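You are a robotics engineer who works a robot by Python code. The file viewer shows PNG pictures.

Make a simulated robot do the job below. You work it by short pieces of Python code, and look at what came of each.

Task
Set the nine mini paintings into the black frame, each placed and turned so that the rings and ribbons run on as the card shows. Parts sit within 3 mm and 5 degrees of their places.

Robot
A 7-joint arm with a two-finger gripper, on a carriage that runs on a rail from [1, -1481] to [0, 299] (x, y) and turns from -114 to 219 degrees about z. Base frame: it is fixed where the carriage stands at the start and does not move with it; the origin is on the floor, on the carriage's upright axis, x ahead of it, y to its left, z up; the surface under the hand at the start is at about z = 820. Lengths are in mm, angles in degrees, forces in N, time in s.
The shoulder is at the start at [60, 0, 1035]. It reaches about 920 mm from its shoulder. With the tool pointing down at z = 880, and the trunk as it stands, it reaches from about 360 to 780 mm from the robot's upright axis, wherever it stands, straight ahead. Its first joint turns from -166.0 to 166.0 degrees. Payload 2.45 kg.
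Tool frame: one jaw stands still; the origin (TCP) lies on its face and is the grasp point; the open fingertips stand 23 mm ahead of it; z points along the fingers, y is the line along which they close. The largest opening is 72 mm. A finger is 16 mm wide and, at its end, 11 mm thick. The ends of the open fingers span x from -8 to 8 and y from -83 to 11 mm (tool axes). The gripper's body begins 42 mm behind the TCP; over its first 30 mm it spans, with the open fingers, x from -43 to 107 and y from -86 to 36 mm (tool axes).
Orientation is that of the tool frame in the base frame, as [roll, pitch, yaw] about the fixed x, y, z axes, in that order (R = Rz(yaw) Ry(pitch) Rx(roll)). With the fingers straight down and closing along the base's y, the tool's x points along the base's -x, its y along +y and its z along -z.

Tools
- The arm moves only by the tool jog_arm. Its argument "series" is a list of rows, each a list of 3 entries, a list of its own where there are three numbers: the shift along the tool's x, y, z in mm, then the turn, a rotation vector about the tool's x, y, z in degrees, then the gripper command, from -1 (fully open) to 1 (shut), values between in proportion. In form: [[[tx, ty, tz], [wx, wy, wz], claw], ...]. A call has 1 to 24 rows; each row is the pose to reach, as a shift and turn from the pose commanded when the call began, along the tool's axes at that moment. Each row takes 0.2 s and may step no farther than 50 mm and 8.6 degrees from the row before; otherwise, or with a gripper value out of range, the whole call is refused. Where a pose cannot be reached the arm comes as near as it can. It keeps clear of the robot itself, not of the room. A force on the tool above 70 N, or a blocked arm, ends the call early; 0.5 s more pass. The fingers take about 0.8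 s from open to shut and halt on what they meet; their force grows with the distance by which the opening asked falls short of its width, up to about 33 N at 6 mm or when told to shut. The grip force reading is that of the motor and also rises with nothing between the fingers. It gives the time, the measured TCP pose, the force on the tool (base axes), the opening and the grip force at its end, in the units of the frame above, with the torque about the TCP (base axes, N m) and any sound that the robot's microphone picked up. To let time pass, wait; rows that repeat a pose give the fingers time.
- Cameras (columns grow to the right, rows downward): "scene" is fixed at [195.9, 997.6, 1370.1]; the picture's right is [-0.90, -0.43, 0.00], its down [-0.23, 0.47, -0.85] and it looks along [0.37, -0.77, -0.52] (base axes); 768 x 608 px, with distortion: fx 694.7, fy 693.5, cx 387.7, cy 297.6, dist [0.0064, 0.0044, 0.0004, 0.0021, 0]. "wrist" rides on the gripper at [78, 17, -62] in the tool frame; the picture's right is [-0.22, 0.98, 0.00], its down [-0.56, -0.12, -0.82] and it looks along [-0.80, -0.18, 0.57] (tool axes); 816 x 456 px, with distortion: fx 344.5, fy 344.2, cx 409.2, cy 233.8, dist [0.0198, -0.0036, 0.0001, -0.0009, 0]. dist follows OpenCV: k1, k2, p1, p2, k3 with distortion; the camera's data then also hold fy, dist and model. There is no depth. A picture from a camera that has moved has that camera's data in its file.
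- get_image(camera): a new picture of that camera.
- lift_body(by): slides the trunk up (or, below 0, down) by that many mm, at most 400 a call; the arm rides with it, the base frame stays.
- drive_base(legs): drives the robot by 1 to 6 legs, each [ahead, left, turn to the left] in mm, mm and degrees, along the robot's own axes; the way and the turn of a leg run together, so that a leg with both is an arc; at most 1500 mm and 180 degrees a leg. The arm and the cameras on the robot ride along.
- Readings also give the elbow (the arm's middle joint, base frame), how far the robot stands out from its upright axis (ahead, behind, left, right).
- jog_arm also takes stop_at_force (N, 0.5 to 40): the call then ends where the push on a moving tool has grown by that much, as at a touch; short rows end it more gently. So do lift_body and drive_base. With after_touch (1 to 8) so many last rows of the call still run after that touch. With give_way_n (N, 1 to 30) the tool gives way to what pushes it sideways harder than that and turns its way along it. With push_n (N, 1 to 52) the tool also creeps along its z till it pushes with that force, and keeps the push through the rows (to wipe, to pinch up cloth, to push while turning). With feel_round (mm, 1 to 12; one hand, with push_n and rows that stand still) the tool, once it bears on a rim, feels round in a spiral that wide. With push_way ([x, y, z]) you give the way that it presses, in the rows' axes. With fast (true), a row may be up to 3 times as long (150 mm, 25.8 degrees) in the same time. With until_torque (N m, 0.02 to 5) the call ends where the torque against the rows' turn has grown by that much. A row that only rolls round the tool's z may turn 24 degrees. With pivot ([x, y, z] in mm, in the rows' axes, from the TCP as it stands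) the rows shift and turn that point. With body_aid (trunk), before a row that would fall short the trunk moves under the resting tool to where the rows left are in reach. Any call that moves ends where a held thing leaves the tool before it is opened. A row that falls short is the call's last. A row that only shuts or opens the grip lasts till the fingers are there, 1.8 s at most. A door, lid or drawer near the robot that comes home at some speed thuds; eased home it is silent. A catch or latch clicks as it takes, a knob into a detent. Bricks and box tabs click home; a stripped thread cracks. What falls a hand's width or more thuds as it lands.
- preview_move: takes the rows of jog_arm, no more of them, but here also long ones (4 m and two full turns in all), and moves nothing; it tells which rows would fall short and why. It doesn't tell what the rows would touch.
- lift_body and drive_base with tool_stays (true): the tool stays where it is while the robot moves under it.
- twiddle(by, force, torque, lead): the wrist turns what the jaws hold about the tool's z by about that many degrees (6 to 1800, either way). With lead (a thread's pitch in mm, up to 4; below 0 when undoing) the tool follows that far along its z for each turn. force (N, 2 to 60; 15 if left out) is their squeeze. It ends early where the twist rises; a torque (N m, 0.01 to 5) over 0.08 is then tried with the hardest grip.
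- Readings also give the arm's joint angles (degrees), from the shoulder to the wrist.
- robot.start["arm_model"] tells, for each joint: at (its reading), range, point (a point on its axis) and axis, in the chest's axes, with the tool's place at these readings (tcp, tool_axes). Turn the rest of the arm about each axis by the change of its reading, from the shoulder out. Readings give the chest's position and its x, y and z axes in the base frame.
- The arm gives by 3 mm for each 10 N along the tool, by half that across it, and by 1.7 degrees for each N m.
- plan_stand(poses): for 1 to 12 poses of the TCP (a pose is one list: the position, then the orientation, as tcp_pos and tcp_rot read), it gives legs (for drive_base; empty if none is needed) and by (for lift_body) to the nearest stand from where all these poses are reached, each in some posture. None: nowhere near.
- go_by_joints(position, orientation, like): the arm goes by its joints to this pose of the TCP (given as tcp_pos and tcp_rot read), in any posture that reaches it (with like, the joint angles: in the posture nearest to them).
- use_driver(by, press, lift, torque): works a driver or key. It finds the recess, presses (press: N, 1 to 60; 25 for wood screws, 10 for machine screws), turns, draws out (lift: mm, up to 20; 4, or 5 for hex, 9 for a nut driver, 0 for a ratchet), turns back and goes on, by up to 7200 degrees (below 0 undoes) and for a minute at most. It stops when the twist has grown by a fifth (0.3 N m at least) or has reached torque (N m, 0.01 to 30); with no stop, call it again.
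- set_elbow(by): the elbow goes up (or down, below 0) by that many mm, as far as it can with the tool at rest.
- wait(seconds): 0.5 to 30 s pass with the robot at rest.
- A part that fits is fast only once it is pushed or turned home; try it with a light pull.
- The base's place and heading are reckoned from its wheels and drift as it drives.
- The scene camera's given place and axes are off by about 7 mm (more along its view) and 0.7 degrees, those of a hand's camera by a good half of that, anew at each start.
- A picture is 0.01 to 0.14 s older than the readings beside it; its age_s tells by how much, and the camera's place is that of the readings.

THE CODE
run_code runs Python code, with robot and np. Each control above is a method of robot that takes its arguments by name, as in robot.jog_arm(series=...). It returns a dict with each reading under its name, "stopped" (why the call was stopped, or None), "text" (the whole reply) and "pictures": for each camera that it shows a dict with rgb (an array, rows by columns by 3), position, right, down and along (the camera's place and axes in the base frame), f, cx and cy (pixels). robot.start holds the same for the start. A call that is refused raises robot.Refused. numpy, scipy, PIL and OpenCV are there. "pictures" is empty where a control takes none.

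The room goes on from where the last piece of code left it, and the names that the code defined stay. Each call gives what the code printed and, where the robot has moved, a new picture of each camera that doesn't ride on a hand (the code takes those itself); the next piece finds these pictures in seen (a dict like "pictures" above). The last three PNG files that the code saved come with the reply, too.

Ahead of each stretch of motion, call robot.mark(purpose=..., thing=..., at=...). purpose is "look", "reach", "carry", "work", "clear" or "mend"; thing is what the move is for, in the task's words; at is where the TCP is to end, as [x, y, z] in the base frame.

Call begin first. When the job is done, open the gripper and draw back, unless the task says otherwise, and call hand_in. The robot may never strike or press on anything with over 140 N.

Request:
begin()

```text
The code runs in /workdir/runs/start0.
time_s: 0.0
tcp_pos: [420.4, -196.4, 1072.3]
tcp_rot: [-179.9, 0.0, -180.0]
force: [-0.2, 0.1, 0.4]
torque: [-0.03, -0.01, 0.01]
opening: 71.9
grasp_force: 0.0
joint angles: [2.8, 15.1, -30.8, 114.3, -7.2, 62.1, -55.3]
elbow: [197.1, -24.8, 1418.5]
trunk travel left (down, up): [-518.0, 72.0]
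robot x, y, heading: [1.5, -1.5, -0.3]
stands out: [485.0, 228.0, 509.0, 1691.0]
chest position: [1.1, -1.1, 1035.0]
chest axes: [[1.0, 0.0, 0.0], [0.0, 1.0, 0.0], [0.0, 0.0, 1.0]]
at 0 s; pictures: scene
```

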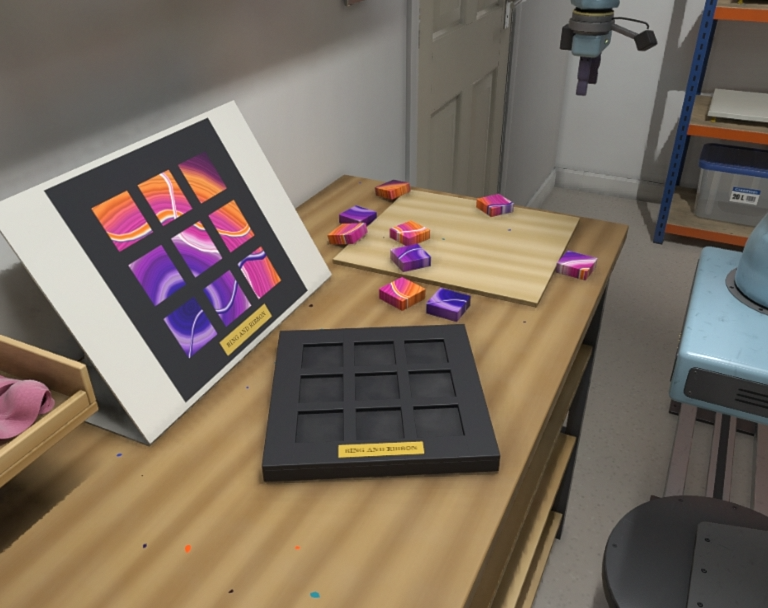

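```python
import numpy as np, cv2, json
from PIL import Image
print(robot.start.keys())
print(robot.start['arm_model'])
s=robot.get_image(camera='scene'); w=robot.get_image(camera='wrist')
print(s['text']); print(w['text'])
S=s['pictures']['scene']; W=w['pictures']['wrist']
for P in (S,W):
    print({k:v for k,v in P.items() if k!='rgb'})
Image.fromarray(S['rgb']).resize((1536,1216),Image.LANCZOS).save('s0.png')
Image.fromarray(W['rgb']).resize((1632,912),Image.LANCZOS).save('w0.png')
```

```text
dict_keys(['stopped', 'text', 'time_s', 'tcp_pos', 'tcp_rot', 'force', 'torque', 'opening', 'grasp_force', 'joint angles', 'elbow', 'trunk travel left (down, up)', 'robot x, y, heading', 'stands out', 'chest position', 'chest axes', 'pictures', 'arm_model'])
{'at': [2.8, 15.09, -30.81, 114.3, -7.15, 62.1, -55.3], 'range': [[-164.0, 164.0], [-84.0, 118.0], [-147.0, 147.0], [2.0, 147.0], [-164.0, 164.0], [-164.0, 164.0], [-172.0, 172.0]], 'point': [[60.0, 0.0, -168.4], [60.0, 0.0, 0.0], [91.7, -1.5, 117.6], [196.3, -26.3, 383.3], [282.9, -87.1, 351.1], [420.6, -196.8, 218.7], [420.6, -196.8, 148.7]], 'axis': [[0.0, 0.0, -1.0], [0.0488, 0.9988, 0.0], [0.2601, -0.0127, 0.9655], [0.5358, 0.8337, -0.1334], [0.6251, -0.4979, -0.6011], [0.7118, 0.493, -0.5002], [-0.0001, 0.0, -1.0]], 'slides': [False, False, False, False, False, False, False], 'tcp': [420.6, -196.8, 37.1], 'tool_axes': [[-1.0, -0.0001, 0.0001], [-0.0001, 1.0, 0.0], [-0.0001, 0.0, -1.0]]}
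taken
taken
{'position': array([ 195.9,  997.6, 1370.1]), 'right': array([-0.9015, -0.4327,  0.    ]), 'down': array([-0.2255,  0.4699, -0.8534]), 'along': array([ 0.3693, -0.7694, -0.5212]), 'f': 694.7, 'cx': 387.7, 'cy': 297.6, 'fy': 693.5, 'dist': array([0.0064, 0.0044, 0.0004, 0.0021, 0.    ]), 'model': 'radial', 'age_s': 0.043}
{'position': array([ 343.5, -180. , 1135. ]), 'right': array([ 2.173e-01,  9.761e-01, -5.000e-04]), 'down': array([ 0.5594, -0.1241,  0.8195]), 'along': array([ 0.7998, -0.1784, -0.5731]), 'f': 344.5, 'cx': 409.2, 'cy': 233.8, 'fy': 344.2, 'dist': array([ 0.0198, -0.0036,  0.0001, -0.0009,  0.    ]), 'model': 'radial', 'age_s': 0.016}
at 0 s; pictures: s0.png, w0.png
```

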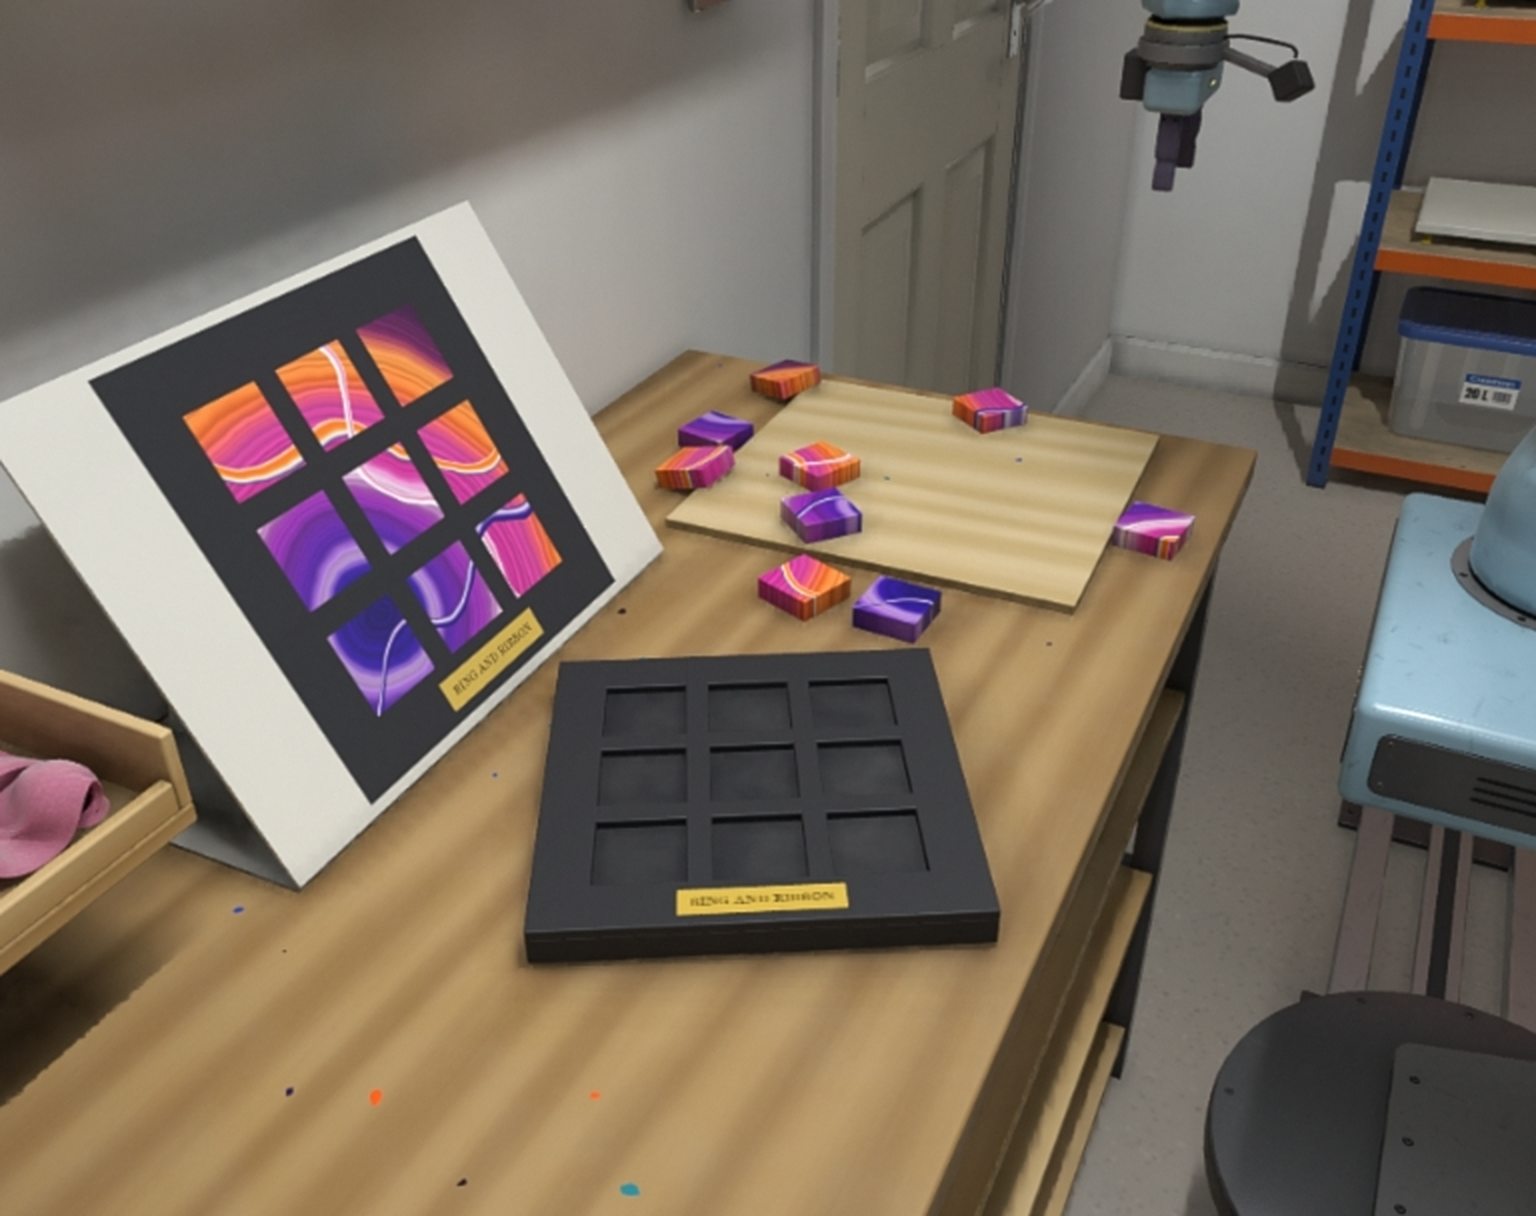

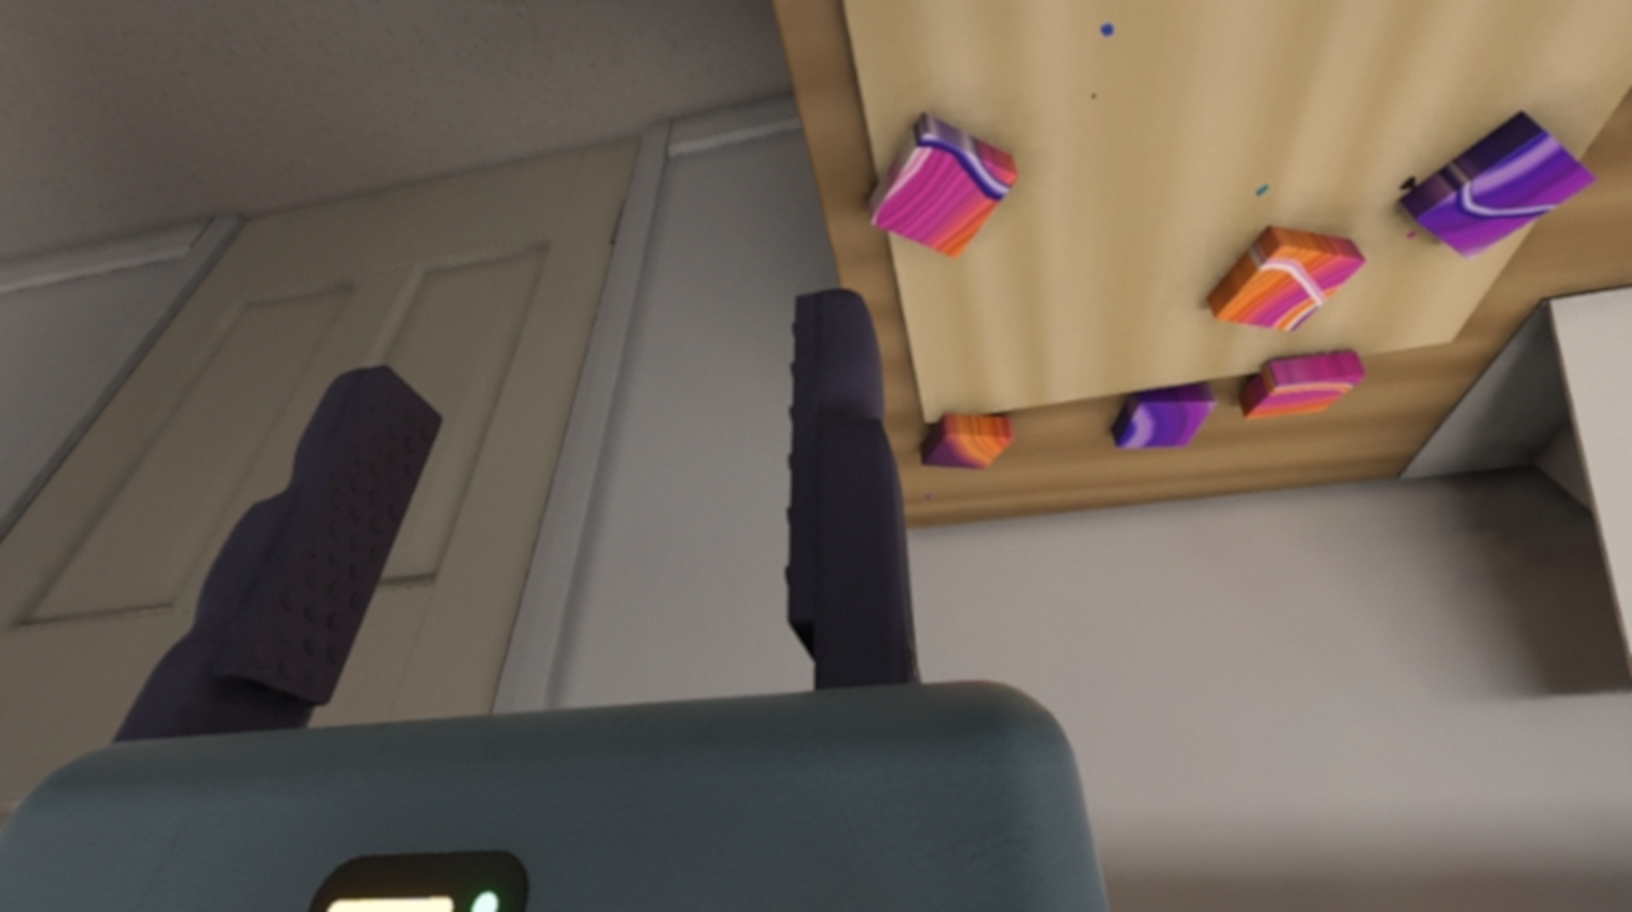

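```python
from scipy.spatial.transform import Rotation as Rot
from scipy.optimize import least_squares
def grab(cam,n=6):
    Ps=[robot.get_image(camera=cam)['pictures'][cam] for i in range(n)]
    P=dict(Ps[-1]); P['rgb']=np.mean([p['rgb'].astype(float) for p in Ps],0).round().astype(np.uint8)
    return P
def camR(P):
    R=np.array([P['right'],P['down'],P['along']],float)
    u,_,vt=np.linalg.svd(R); return u@vt
def K(P): return np.array([[P['f'],0,P['cx']],[0,P['fy'],P['cy']],[0,0,1.]])
def proj(P,X):
    X=np.asarray(X,float); sh=X.shape[:-1]
    c=(X.reshape(-1,3)-P['position'])@camR(P).T
    x=c[:,0]/c[:,2]; y=c[:,1]/c[:,2]; k1,k2,p1,p2,k3=P['dist']; r2=x*x+y*y
    rad=1+k1*r2+k2*r2*r2
    xd=x*rad+2*p1*x*y+p2*(r2+2*x*x); yd=y*rad+p1*(r2+2*y*y)+2*p2*x*y
    uv=np.stack([P['f']*xd+P['cx'],P['fy']*yd+P['cy']],-1)
    uv[(c[:,2]<=0)|(r2>4)]=-1e4
    return uv.reshape(*sh,2)
def ray(P,uv):
    uv=np.asarray(uv,float).reshape(-1,1,2)
    n=cv2.undistortPoints(uv,K(P),np.array(P['dist'])).reshape(-1,2)
    d=np.c_[n,np.ones(len(n))]@camR(P)
    return d/np.linalg.norm(d,axis=1,keepdims=True)
def onz(P,uv,z):
    d=ray(P,uv); t=(z-P['position'][2])/d[:,2]
    return P['position']+d*t[:,None]
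def tri(obs):
    A=np.zeros((3,3));b=np.zeros(3)
    for P,uv in obs:
        d=ray(P,uv)[0]; M=np.eye(3)-np.outer(d,d); A+=M; b+=M@P['position']
    X=np.linalg.solve(A,b)
    return X,[np.round(proj(P,X)-np.array(uv),1) for P,uv in obs]
def crop(P,x0,y0,x1,y1,k,name=None,grid=10):
    im=cv2.resize(P['rgb'][y0:y1,x0:x1],None,fx=k,fy=k,interpolation=cv2.INTER_CUBIC).copy()
    if grid:
        for x in range((x0//grid+1)*grid,x1,grid):
            u=int((x-x0+.5)*k); cv2.line(im,(u,0),(u,8),(0,255,0),1)
            if x%(2*grid)==0: cv2.putText(im,str(x),(u-12,22),0,.4,(0,255,0),1)
        for y in range((y0//grid+1)*grid,y1,grid):
            v=int((y-y0+.5)*k); cv2.line(im,(0,v),(8,v),(0,255,0),1)
            if y%(2*grid)==0: cv2.putText(im,str(y),(10,v+4),0,.4,(0,255,0),1)
    if name: Image.fromarray(im).save(name)
    return im
def sample(P,X):
    uv=proj(P,X).astype(np.float32)
    return cv2.remap(P['rgb'],uv[...,0],uv[...,1],cv2.INTER_CUBIC)
def top(P,z,x0,x1,y0,y1,k):
    # picture: right = +x, up = +y
    xs=np.arange(x0,x1,1/k); ys=np.arange(y1,y0,-1/k)
    X,Y=np.meshgrid(xs,ys)
    return sample(P,np.stack([X,Y,np.full_like(X,z)],-1))
S0=grab('scene',10); W0=grab('wrist',10)
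card=np.array([[89,381],[416,235],[615,580],[371,804]])/2-.25
H=cv2.getPerspectiveTransform(card.astype(np.float32),np.float32([[0,0],[900,0],[900,950],[0,950]]))
Image.fromarray(cv2.warpPerspective(S0['rgb'],H,(900,950),flags=cv2.INTER_CUBIC)).save('card.png')
crop(S0,320,170,610,330,5,'a.png')
crop(S0,250,310,510,495,6,'b.png')
print(onz(S0,np.array([[560,661],[930,648],[998,911],[526,933]])/2-.25,840))
print(tri([(S0,np.array([1019,460])/2-.25),(W0,np.array([1107,30])/2-.25)]))
print(tri([(S0,np.array([887,478])/2-.25),(W0,np.array([1262,190])/2-.25)]))
print(tri([(S0,np.array([667,521])/2-.25),(W0,np.array([1452,342])/2-.25)]))
print(tri([(S0,np.array([720,365])/2-.25),(W0,np.array([928,497])/2-.25)]))
```

```text
[[666.96650964 355.53305116 840.        ]
 [445.82019024 231.58522133 840.        ]
 [325.1644818  455.03376159 840.        ]
 [542.73397057 577.68533848 840.        ]]
(array([486.8951536 , -96.53553857, 834.34557578]), [array([-2. , -1.4]), array([-0.1, -6.4])])
(array([578.39434547, -15.6620513 , 833.24507275]), [array([-1.3, -1.4]), array([ 0.2, -3.7])])
(array([716.22952694, 126.48936402, 829.29790511]), [array([-1.5, -2.1]), array([ 0.1, -3.6])])
(array([ 833.88937816, -196.50744331,  825.62058943]), [array([-0.2, -0.5]), array([-0. , -0.7])])
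at 0 s; pictures: card.png, a.png, b.png
```

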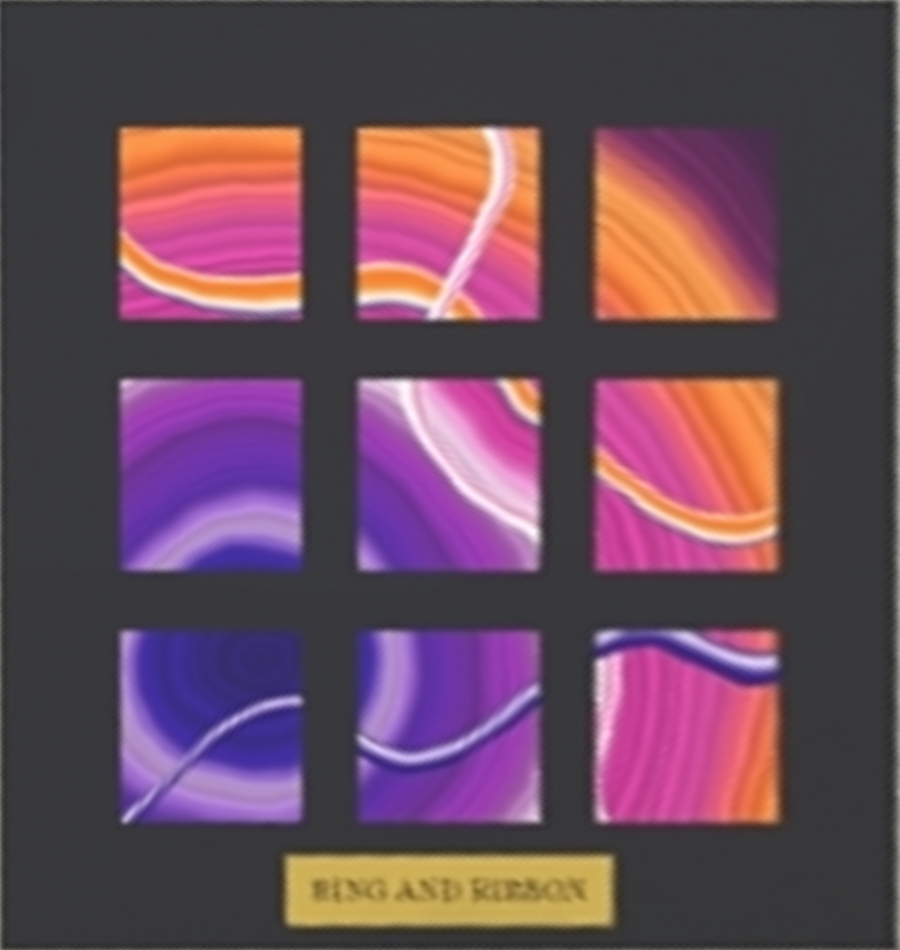

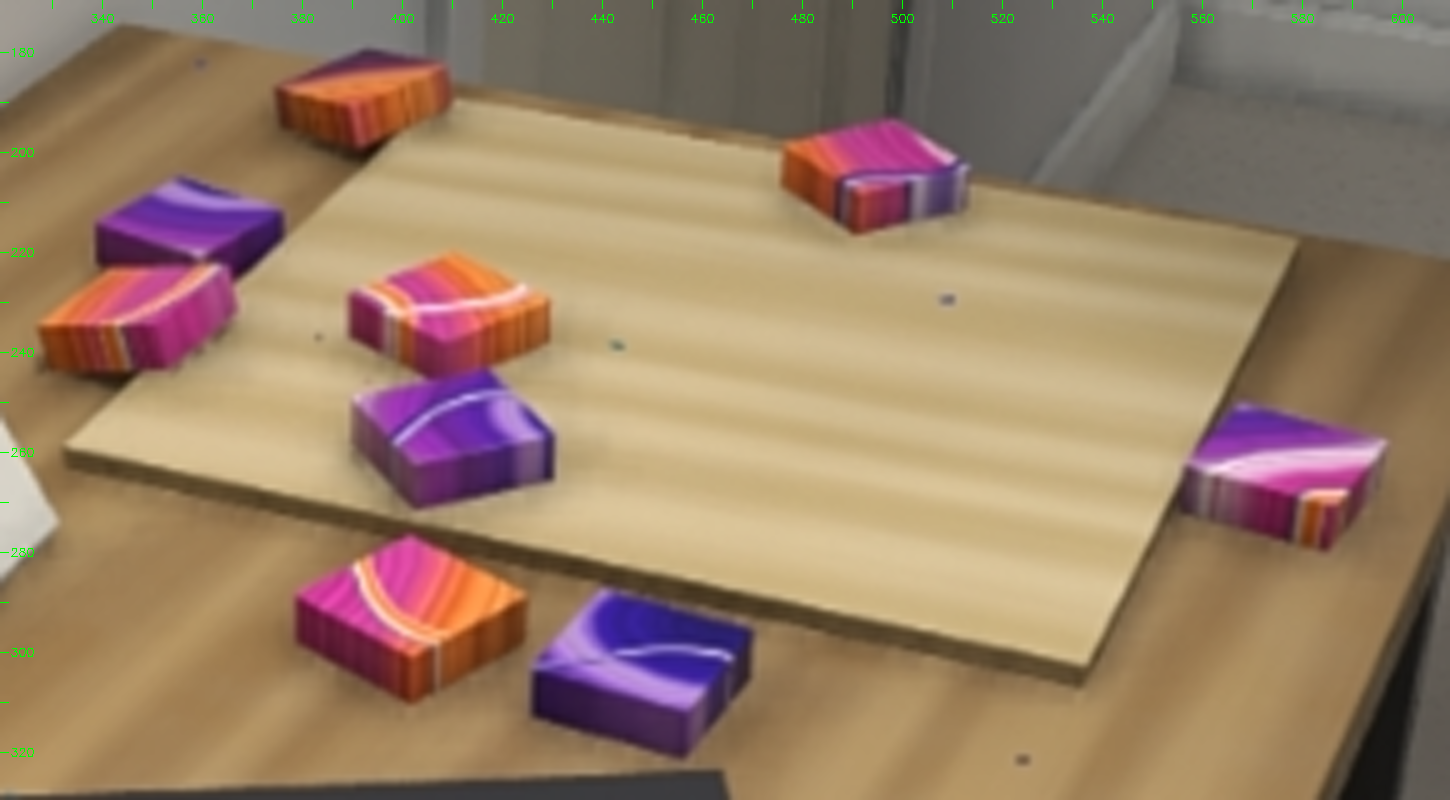

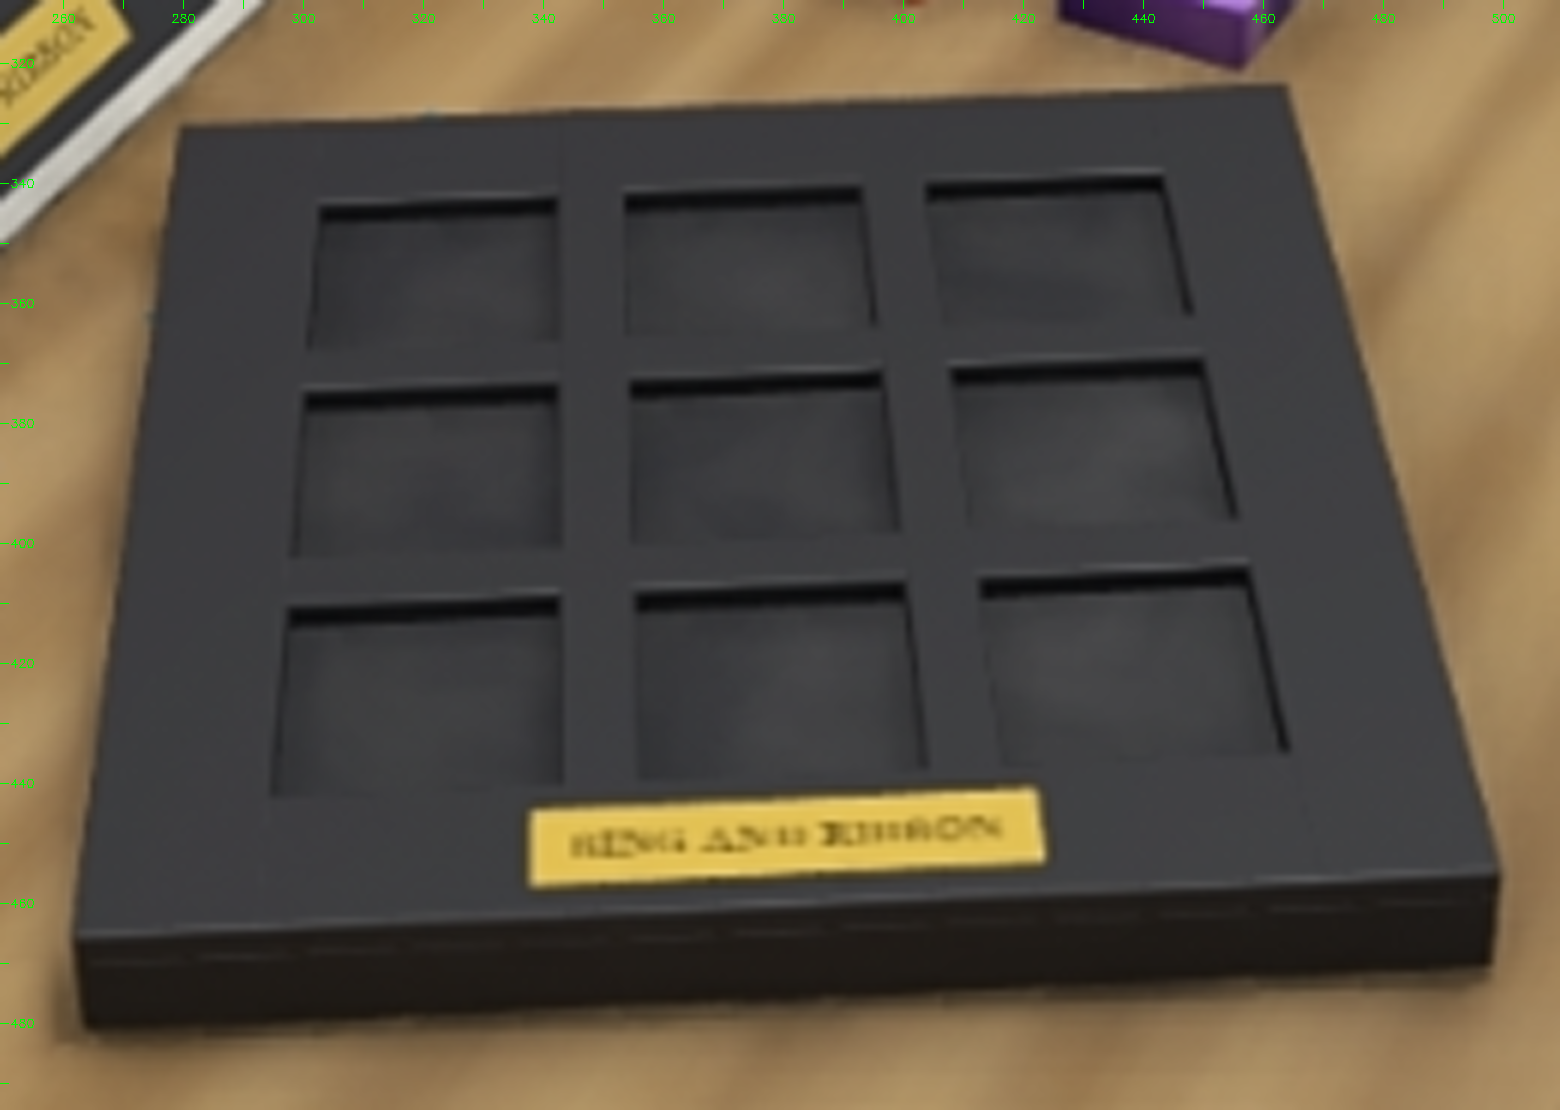

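```python
def c2p(pts,x0,y0,k): return (np.array(pts,float)+.5)/k-.5+[x0,y0]
# TL,TR,BR,BL
tc={ (0,2):[(276,92),(372,49),(448,62),(355,107)],
(1,0):[(200,254),(96,226),(182,177),(285,208)],
(0,0):[(39,325),(118,266),(225,263),(155,322)],
(0,1):[(455,252),(550,295),(445,335),(349,291)],
(2,1):[(556,433),(417,467),(352,398),(486,369)],
(1,2):[(411,535),(527,597),(411,657),(296,598)],
(2,0):[(604,589),(755,627),(688,708),(531,669)],
(2,2):[(970,163),(855,193),(782,147),(895,119)],
(1,1):[(1388,440),(1333,506),(1184,466),(1242,403)]}
tcS={k:c2p(v,320,170,5) for k,v in tc.items()}
np.set_printoptions(precision=2,suppress=True,linewidth=150)
for k,v in tcS.items():
    X=onz(S0,v,846 if k in [(0,1),(2,1),(2,2)] else 840)
    r=X[1]-X[0]+X[2]-X[3]; u=X[0]-X[3]+X[1]-X[2]
    print(k,X.mean(0),np.linalg.norm(X-np.roll(X,1,0),axis=1),np.degrees(np.arctan2(r[1],r[0])).round(1),(np.degrees(np.arctan2(u[1],u[0]))-90).round(1))
Image.fromarray(top(S0,842,250,900,-280,620,1.5)).save('a.png')
Image.fromarray(top(W0,846,400,900,-280,160,2.5)).save('b.png')
crop(W0,420,40,816,250,4,'c.png')
```

```text
(0, 2) [ 750.06 -177.72  840.  ] [34.7  59.23 33.56 59.77] -104.0 -89.8
(1, 0) [750.14 -30.4  840.  ] [49.73 45.55 52.9  48.07] -8.2 -9.8
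(0, 0) [737.35  36.   840.  ] [39.9  53.37 38.08 52.7 ] -90.9 -60.9
(0, 1) [633.15  -0.73 846.  ] [49.24 47.34 48.34 47.16] 158.5 -204.3
(2, 1) [594.8   82.62 846.  ] [49.83 50.45 51.42 49.17] 51.6 49.6
(1, 2) [563.4  183.06 840.  ] [51.71 50.6  49.1  47.64] 159.3 -198.6
(2, 0) [489.81 180.42 840.  ] [51.44 48.32 50.25 48.29] 179.2 -182.2
(2, 2) [ 537.73 -178.03  846.  ] [47.45 53.67 47.74 53.4 ] 55.9 53.4
(1, 1) [348.11 -19.99 840.  ] [48.69 52.06 48.58 51.66] 82.8 83.3
at 0 s; pictures: a.png, b.png, c.png
```

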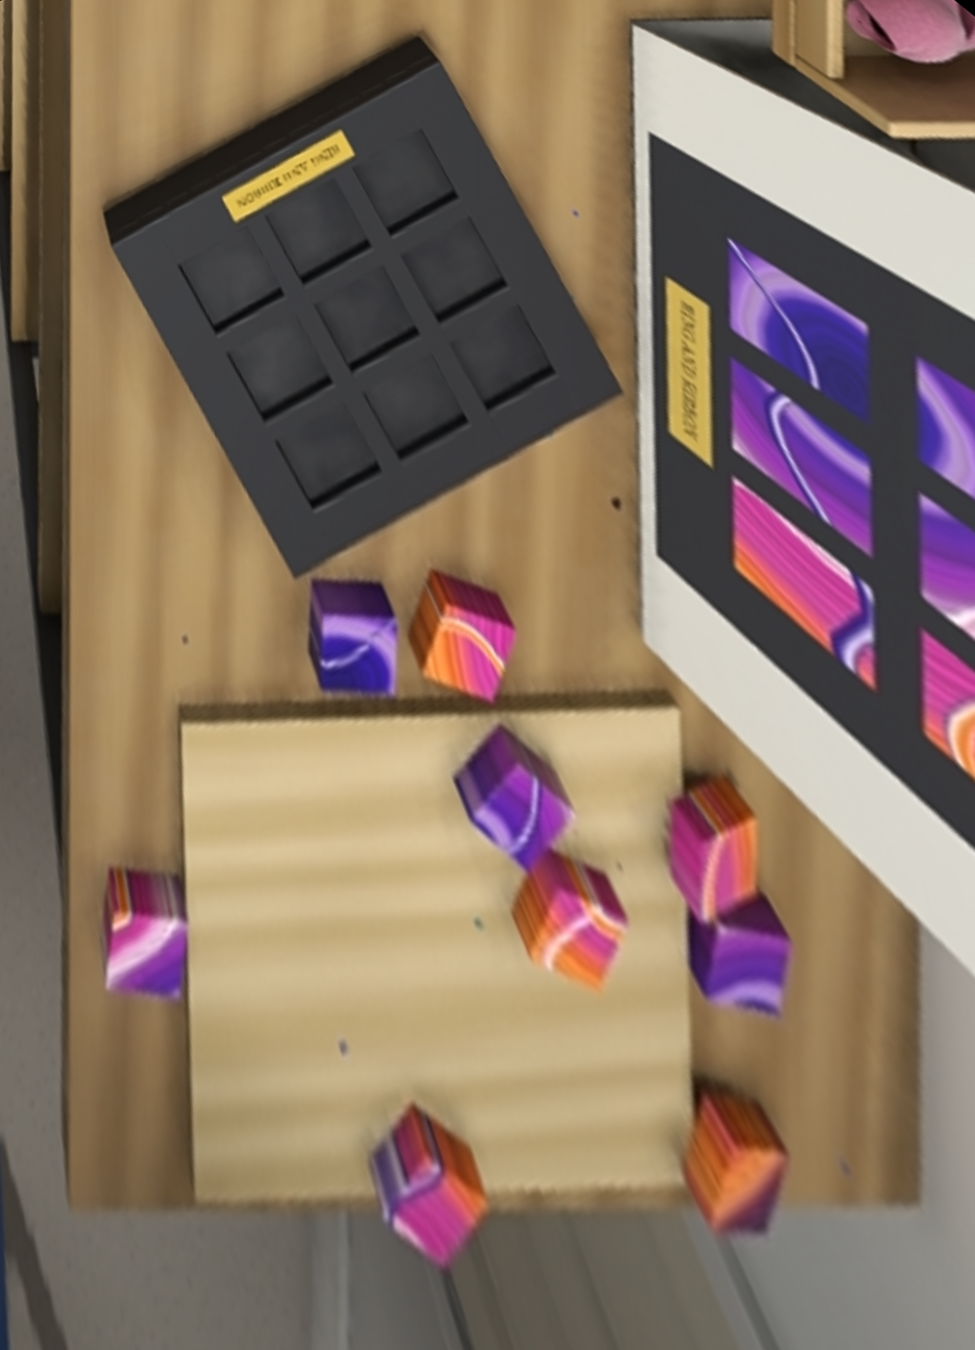

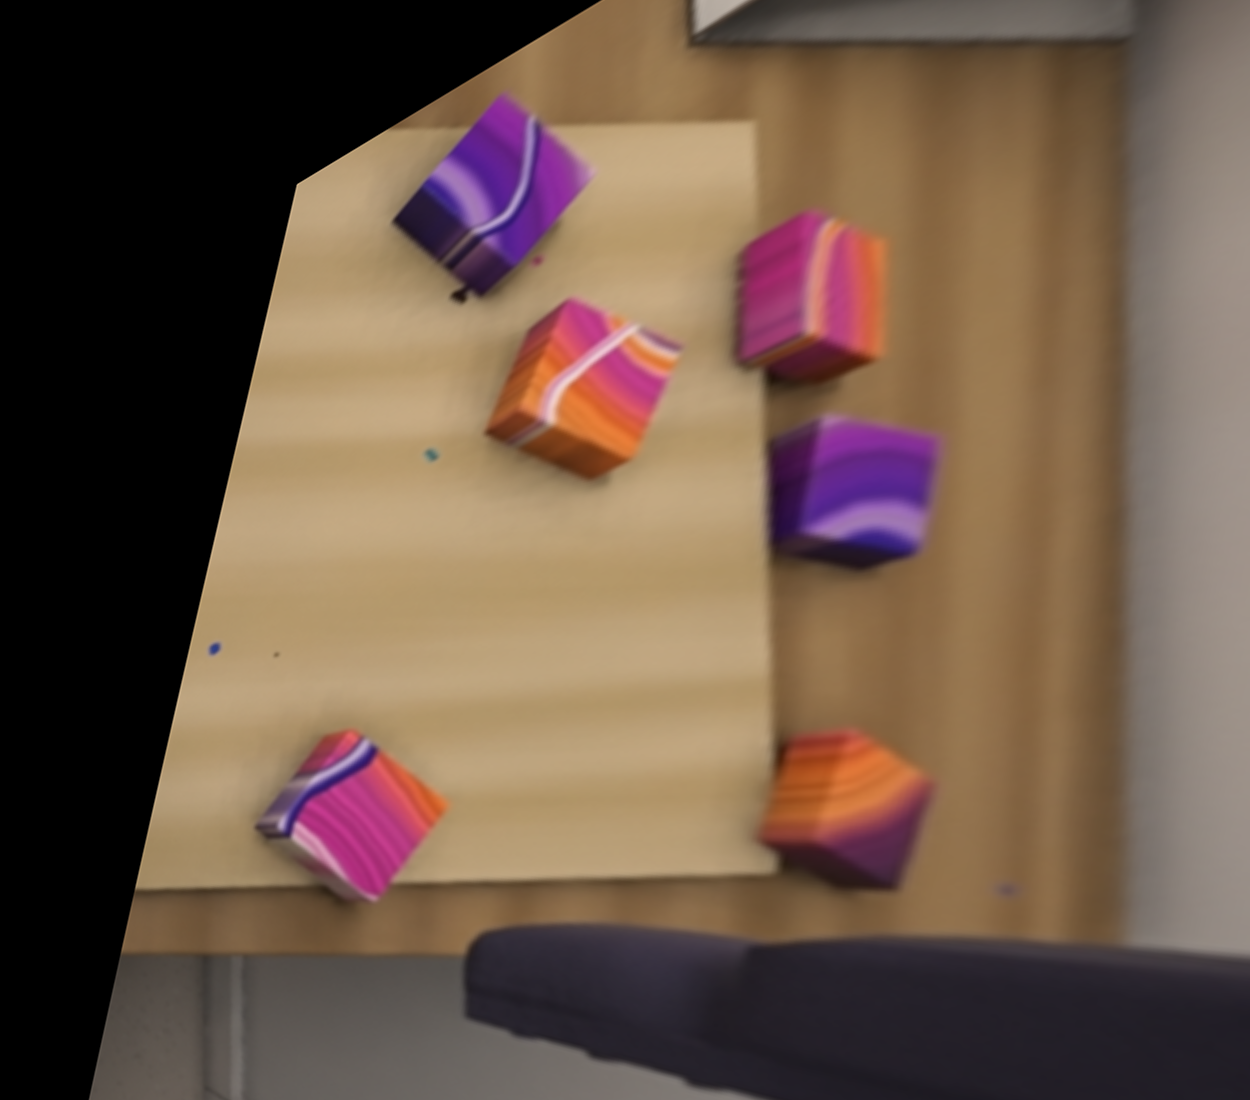

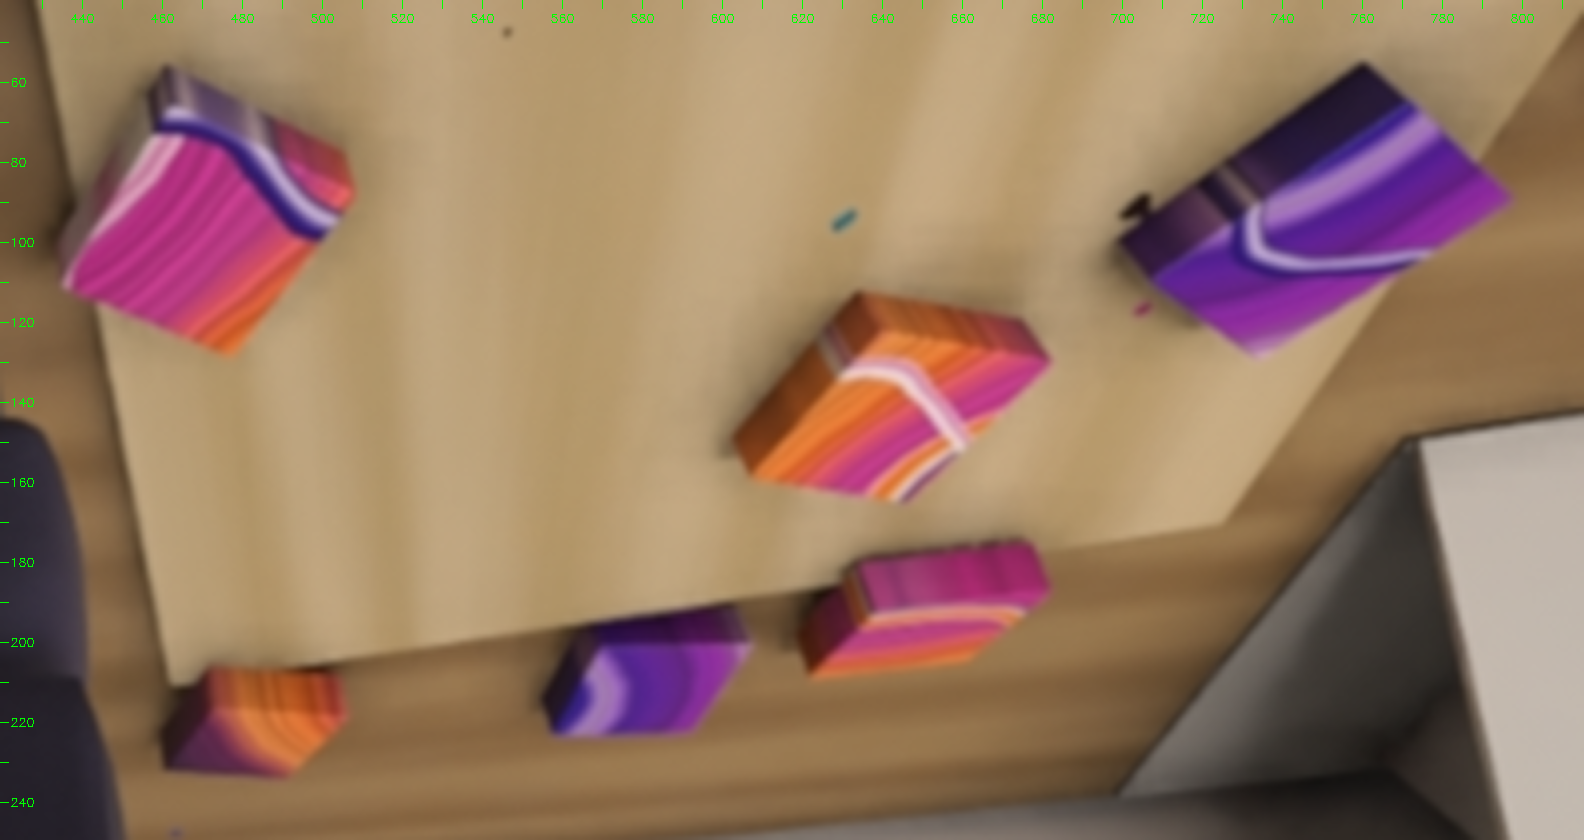

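```python
tcW={(2,2):[(147,92),(356,192),(232,357),(61,288)],
(0,1):[(753,477),(887,331),(1054,360),(906,504)],
(2,1):[(1408,103),(1514,198),(1255,358),(1152,279)],
(0,0):[(968,660),(809,678),(876,610),(1054,592)],
(1,0):[(752,644),(692,734),(553,738),(602,645)],
(0,2):[(290,777),(165,769),(217,709),(349,714)]}
tcW={k:c2p(v,420,40,4) for k,v in tcW.items()}
for k in tcW:
    X=np.array([tri([(S0,a),(W0,b)])[0] for a,b in zip(tcS[k],tcW[k])])
    print(k,X.mean(0),X[:,2],np.linalg.norm(X-np.roll(X,1,0),axis=1))
r=robot.get_image(camera='wrist'); print(r.keys())
def Rtool(psi): return Rot.from_euler('xyz',[180,0,psi],degrees=True).as_matrix()
st=robot.start
R0=Rot.from_euler('xyz',st['tcp_rot'],degrees=True).as_matrix(); p0=np.array(st['tcp_pos'])
print(R0.T@(W0['position']-p0), camR(W0)@R0)
im=crop(W0,40,120,480,380,3)
for y in (0,11,-72,-83):
  for x in (-8,8):
    for z in (23,0):
        uv=proj(W0,p0+R0@np.array([x,y,z])); q=((uv-[40,120]+.5)*3).astype(int); cv2.circle(im,tuple(map(int,q)),3,(255,255,0) if x>0 else (0,255,255),-1)
im=(255*(im/255.)**0.6).astype(np.uint8)
Image.fromarray(im).save('a.png')
im=crop(S0,250,310,510,495,6); Image.fromarray(np.clip(im.astype(float)*2.8,0,255).astype(np.uint8)).save('b.png')
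crop(S0,545,0,675,110,9,'c.png')
```

```text
(2, 2) [ 536.73 -167.37  852.25] [851.46 851.67 851.67 854.19] [45.67 52.86 48.24 49.2 ]
(0, 1) [632.06   5.39 850.86] [850.72 851.47 850.96 850.29] [48.27 48.46 47.51 49.02]
(2, 1) [596.54  83.99 848.83] [849.43 848.06 848.45 849.37] [48.49 48.98 49.58 48.14]
(0, 0) [733.76  44.85 846.4 ] [839.45 841.64 852.69 851.83] [48.73 49.65 46.66 48.59]
(1, 0) [751.93 -31.51 841.17] [841.03 840.02 841.96 841.65] [48.46 48.56 49.22 48.94]
(0, 2) [ 744.33 -163.21  847.84] [841.02 846.15 855.02 849.16] [49.05 49.55 48.17 48.11]
dict_keys(['stopped', 'text', 'taken', 'pictures'])
[ 76.9   16.29 -62.73] [[-0.22  0.98 -0.  ]
 [-0.56 -0.13 -0.82]
 [-0.8  -0.18  0.57]]
at 0 s; pictures: a.png, b.png, c.png
```

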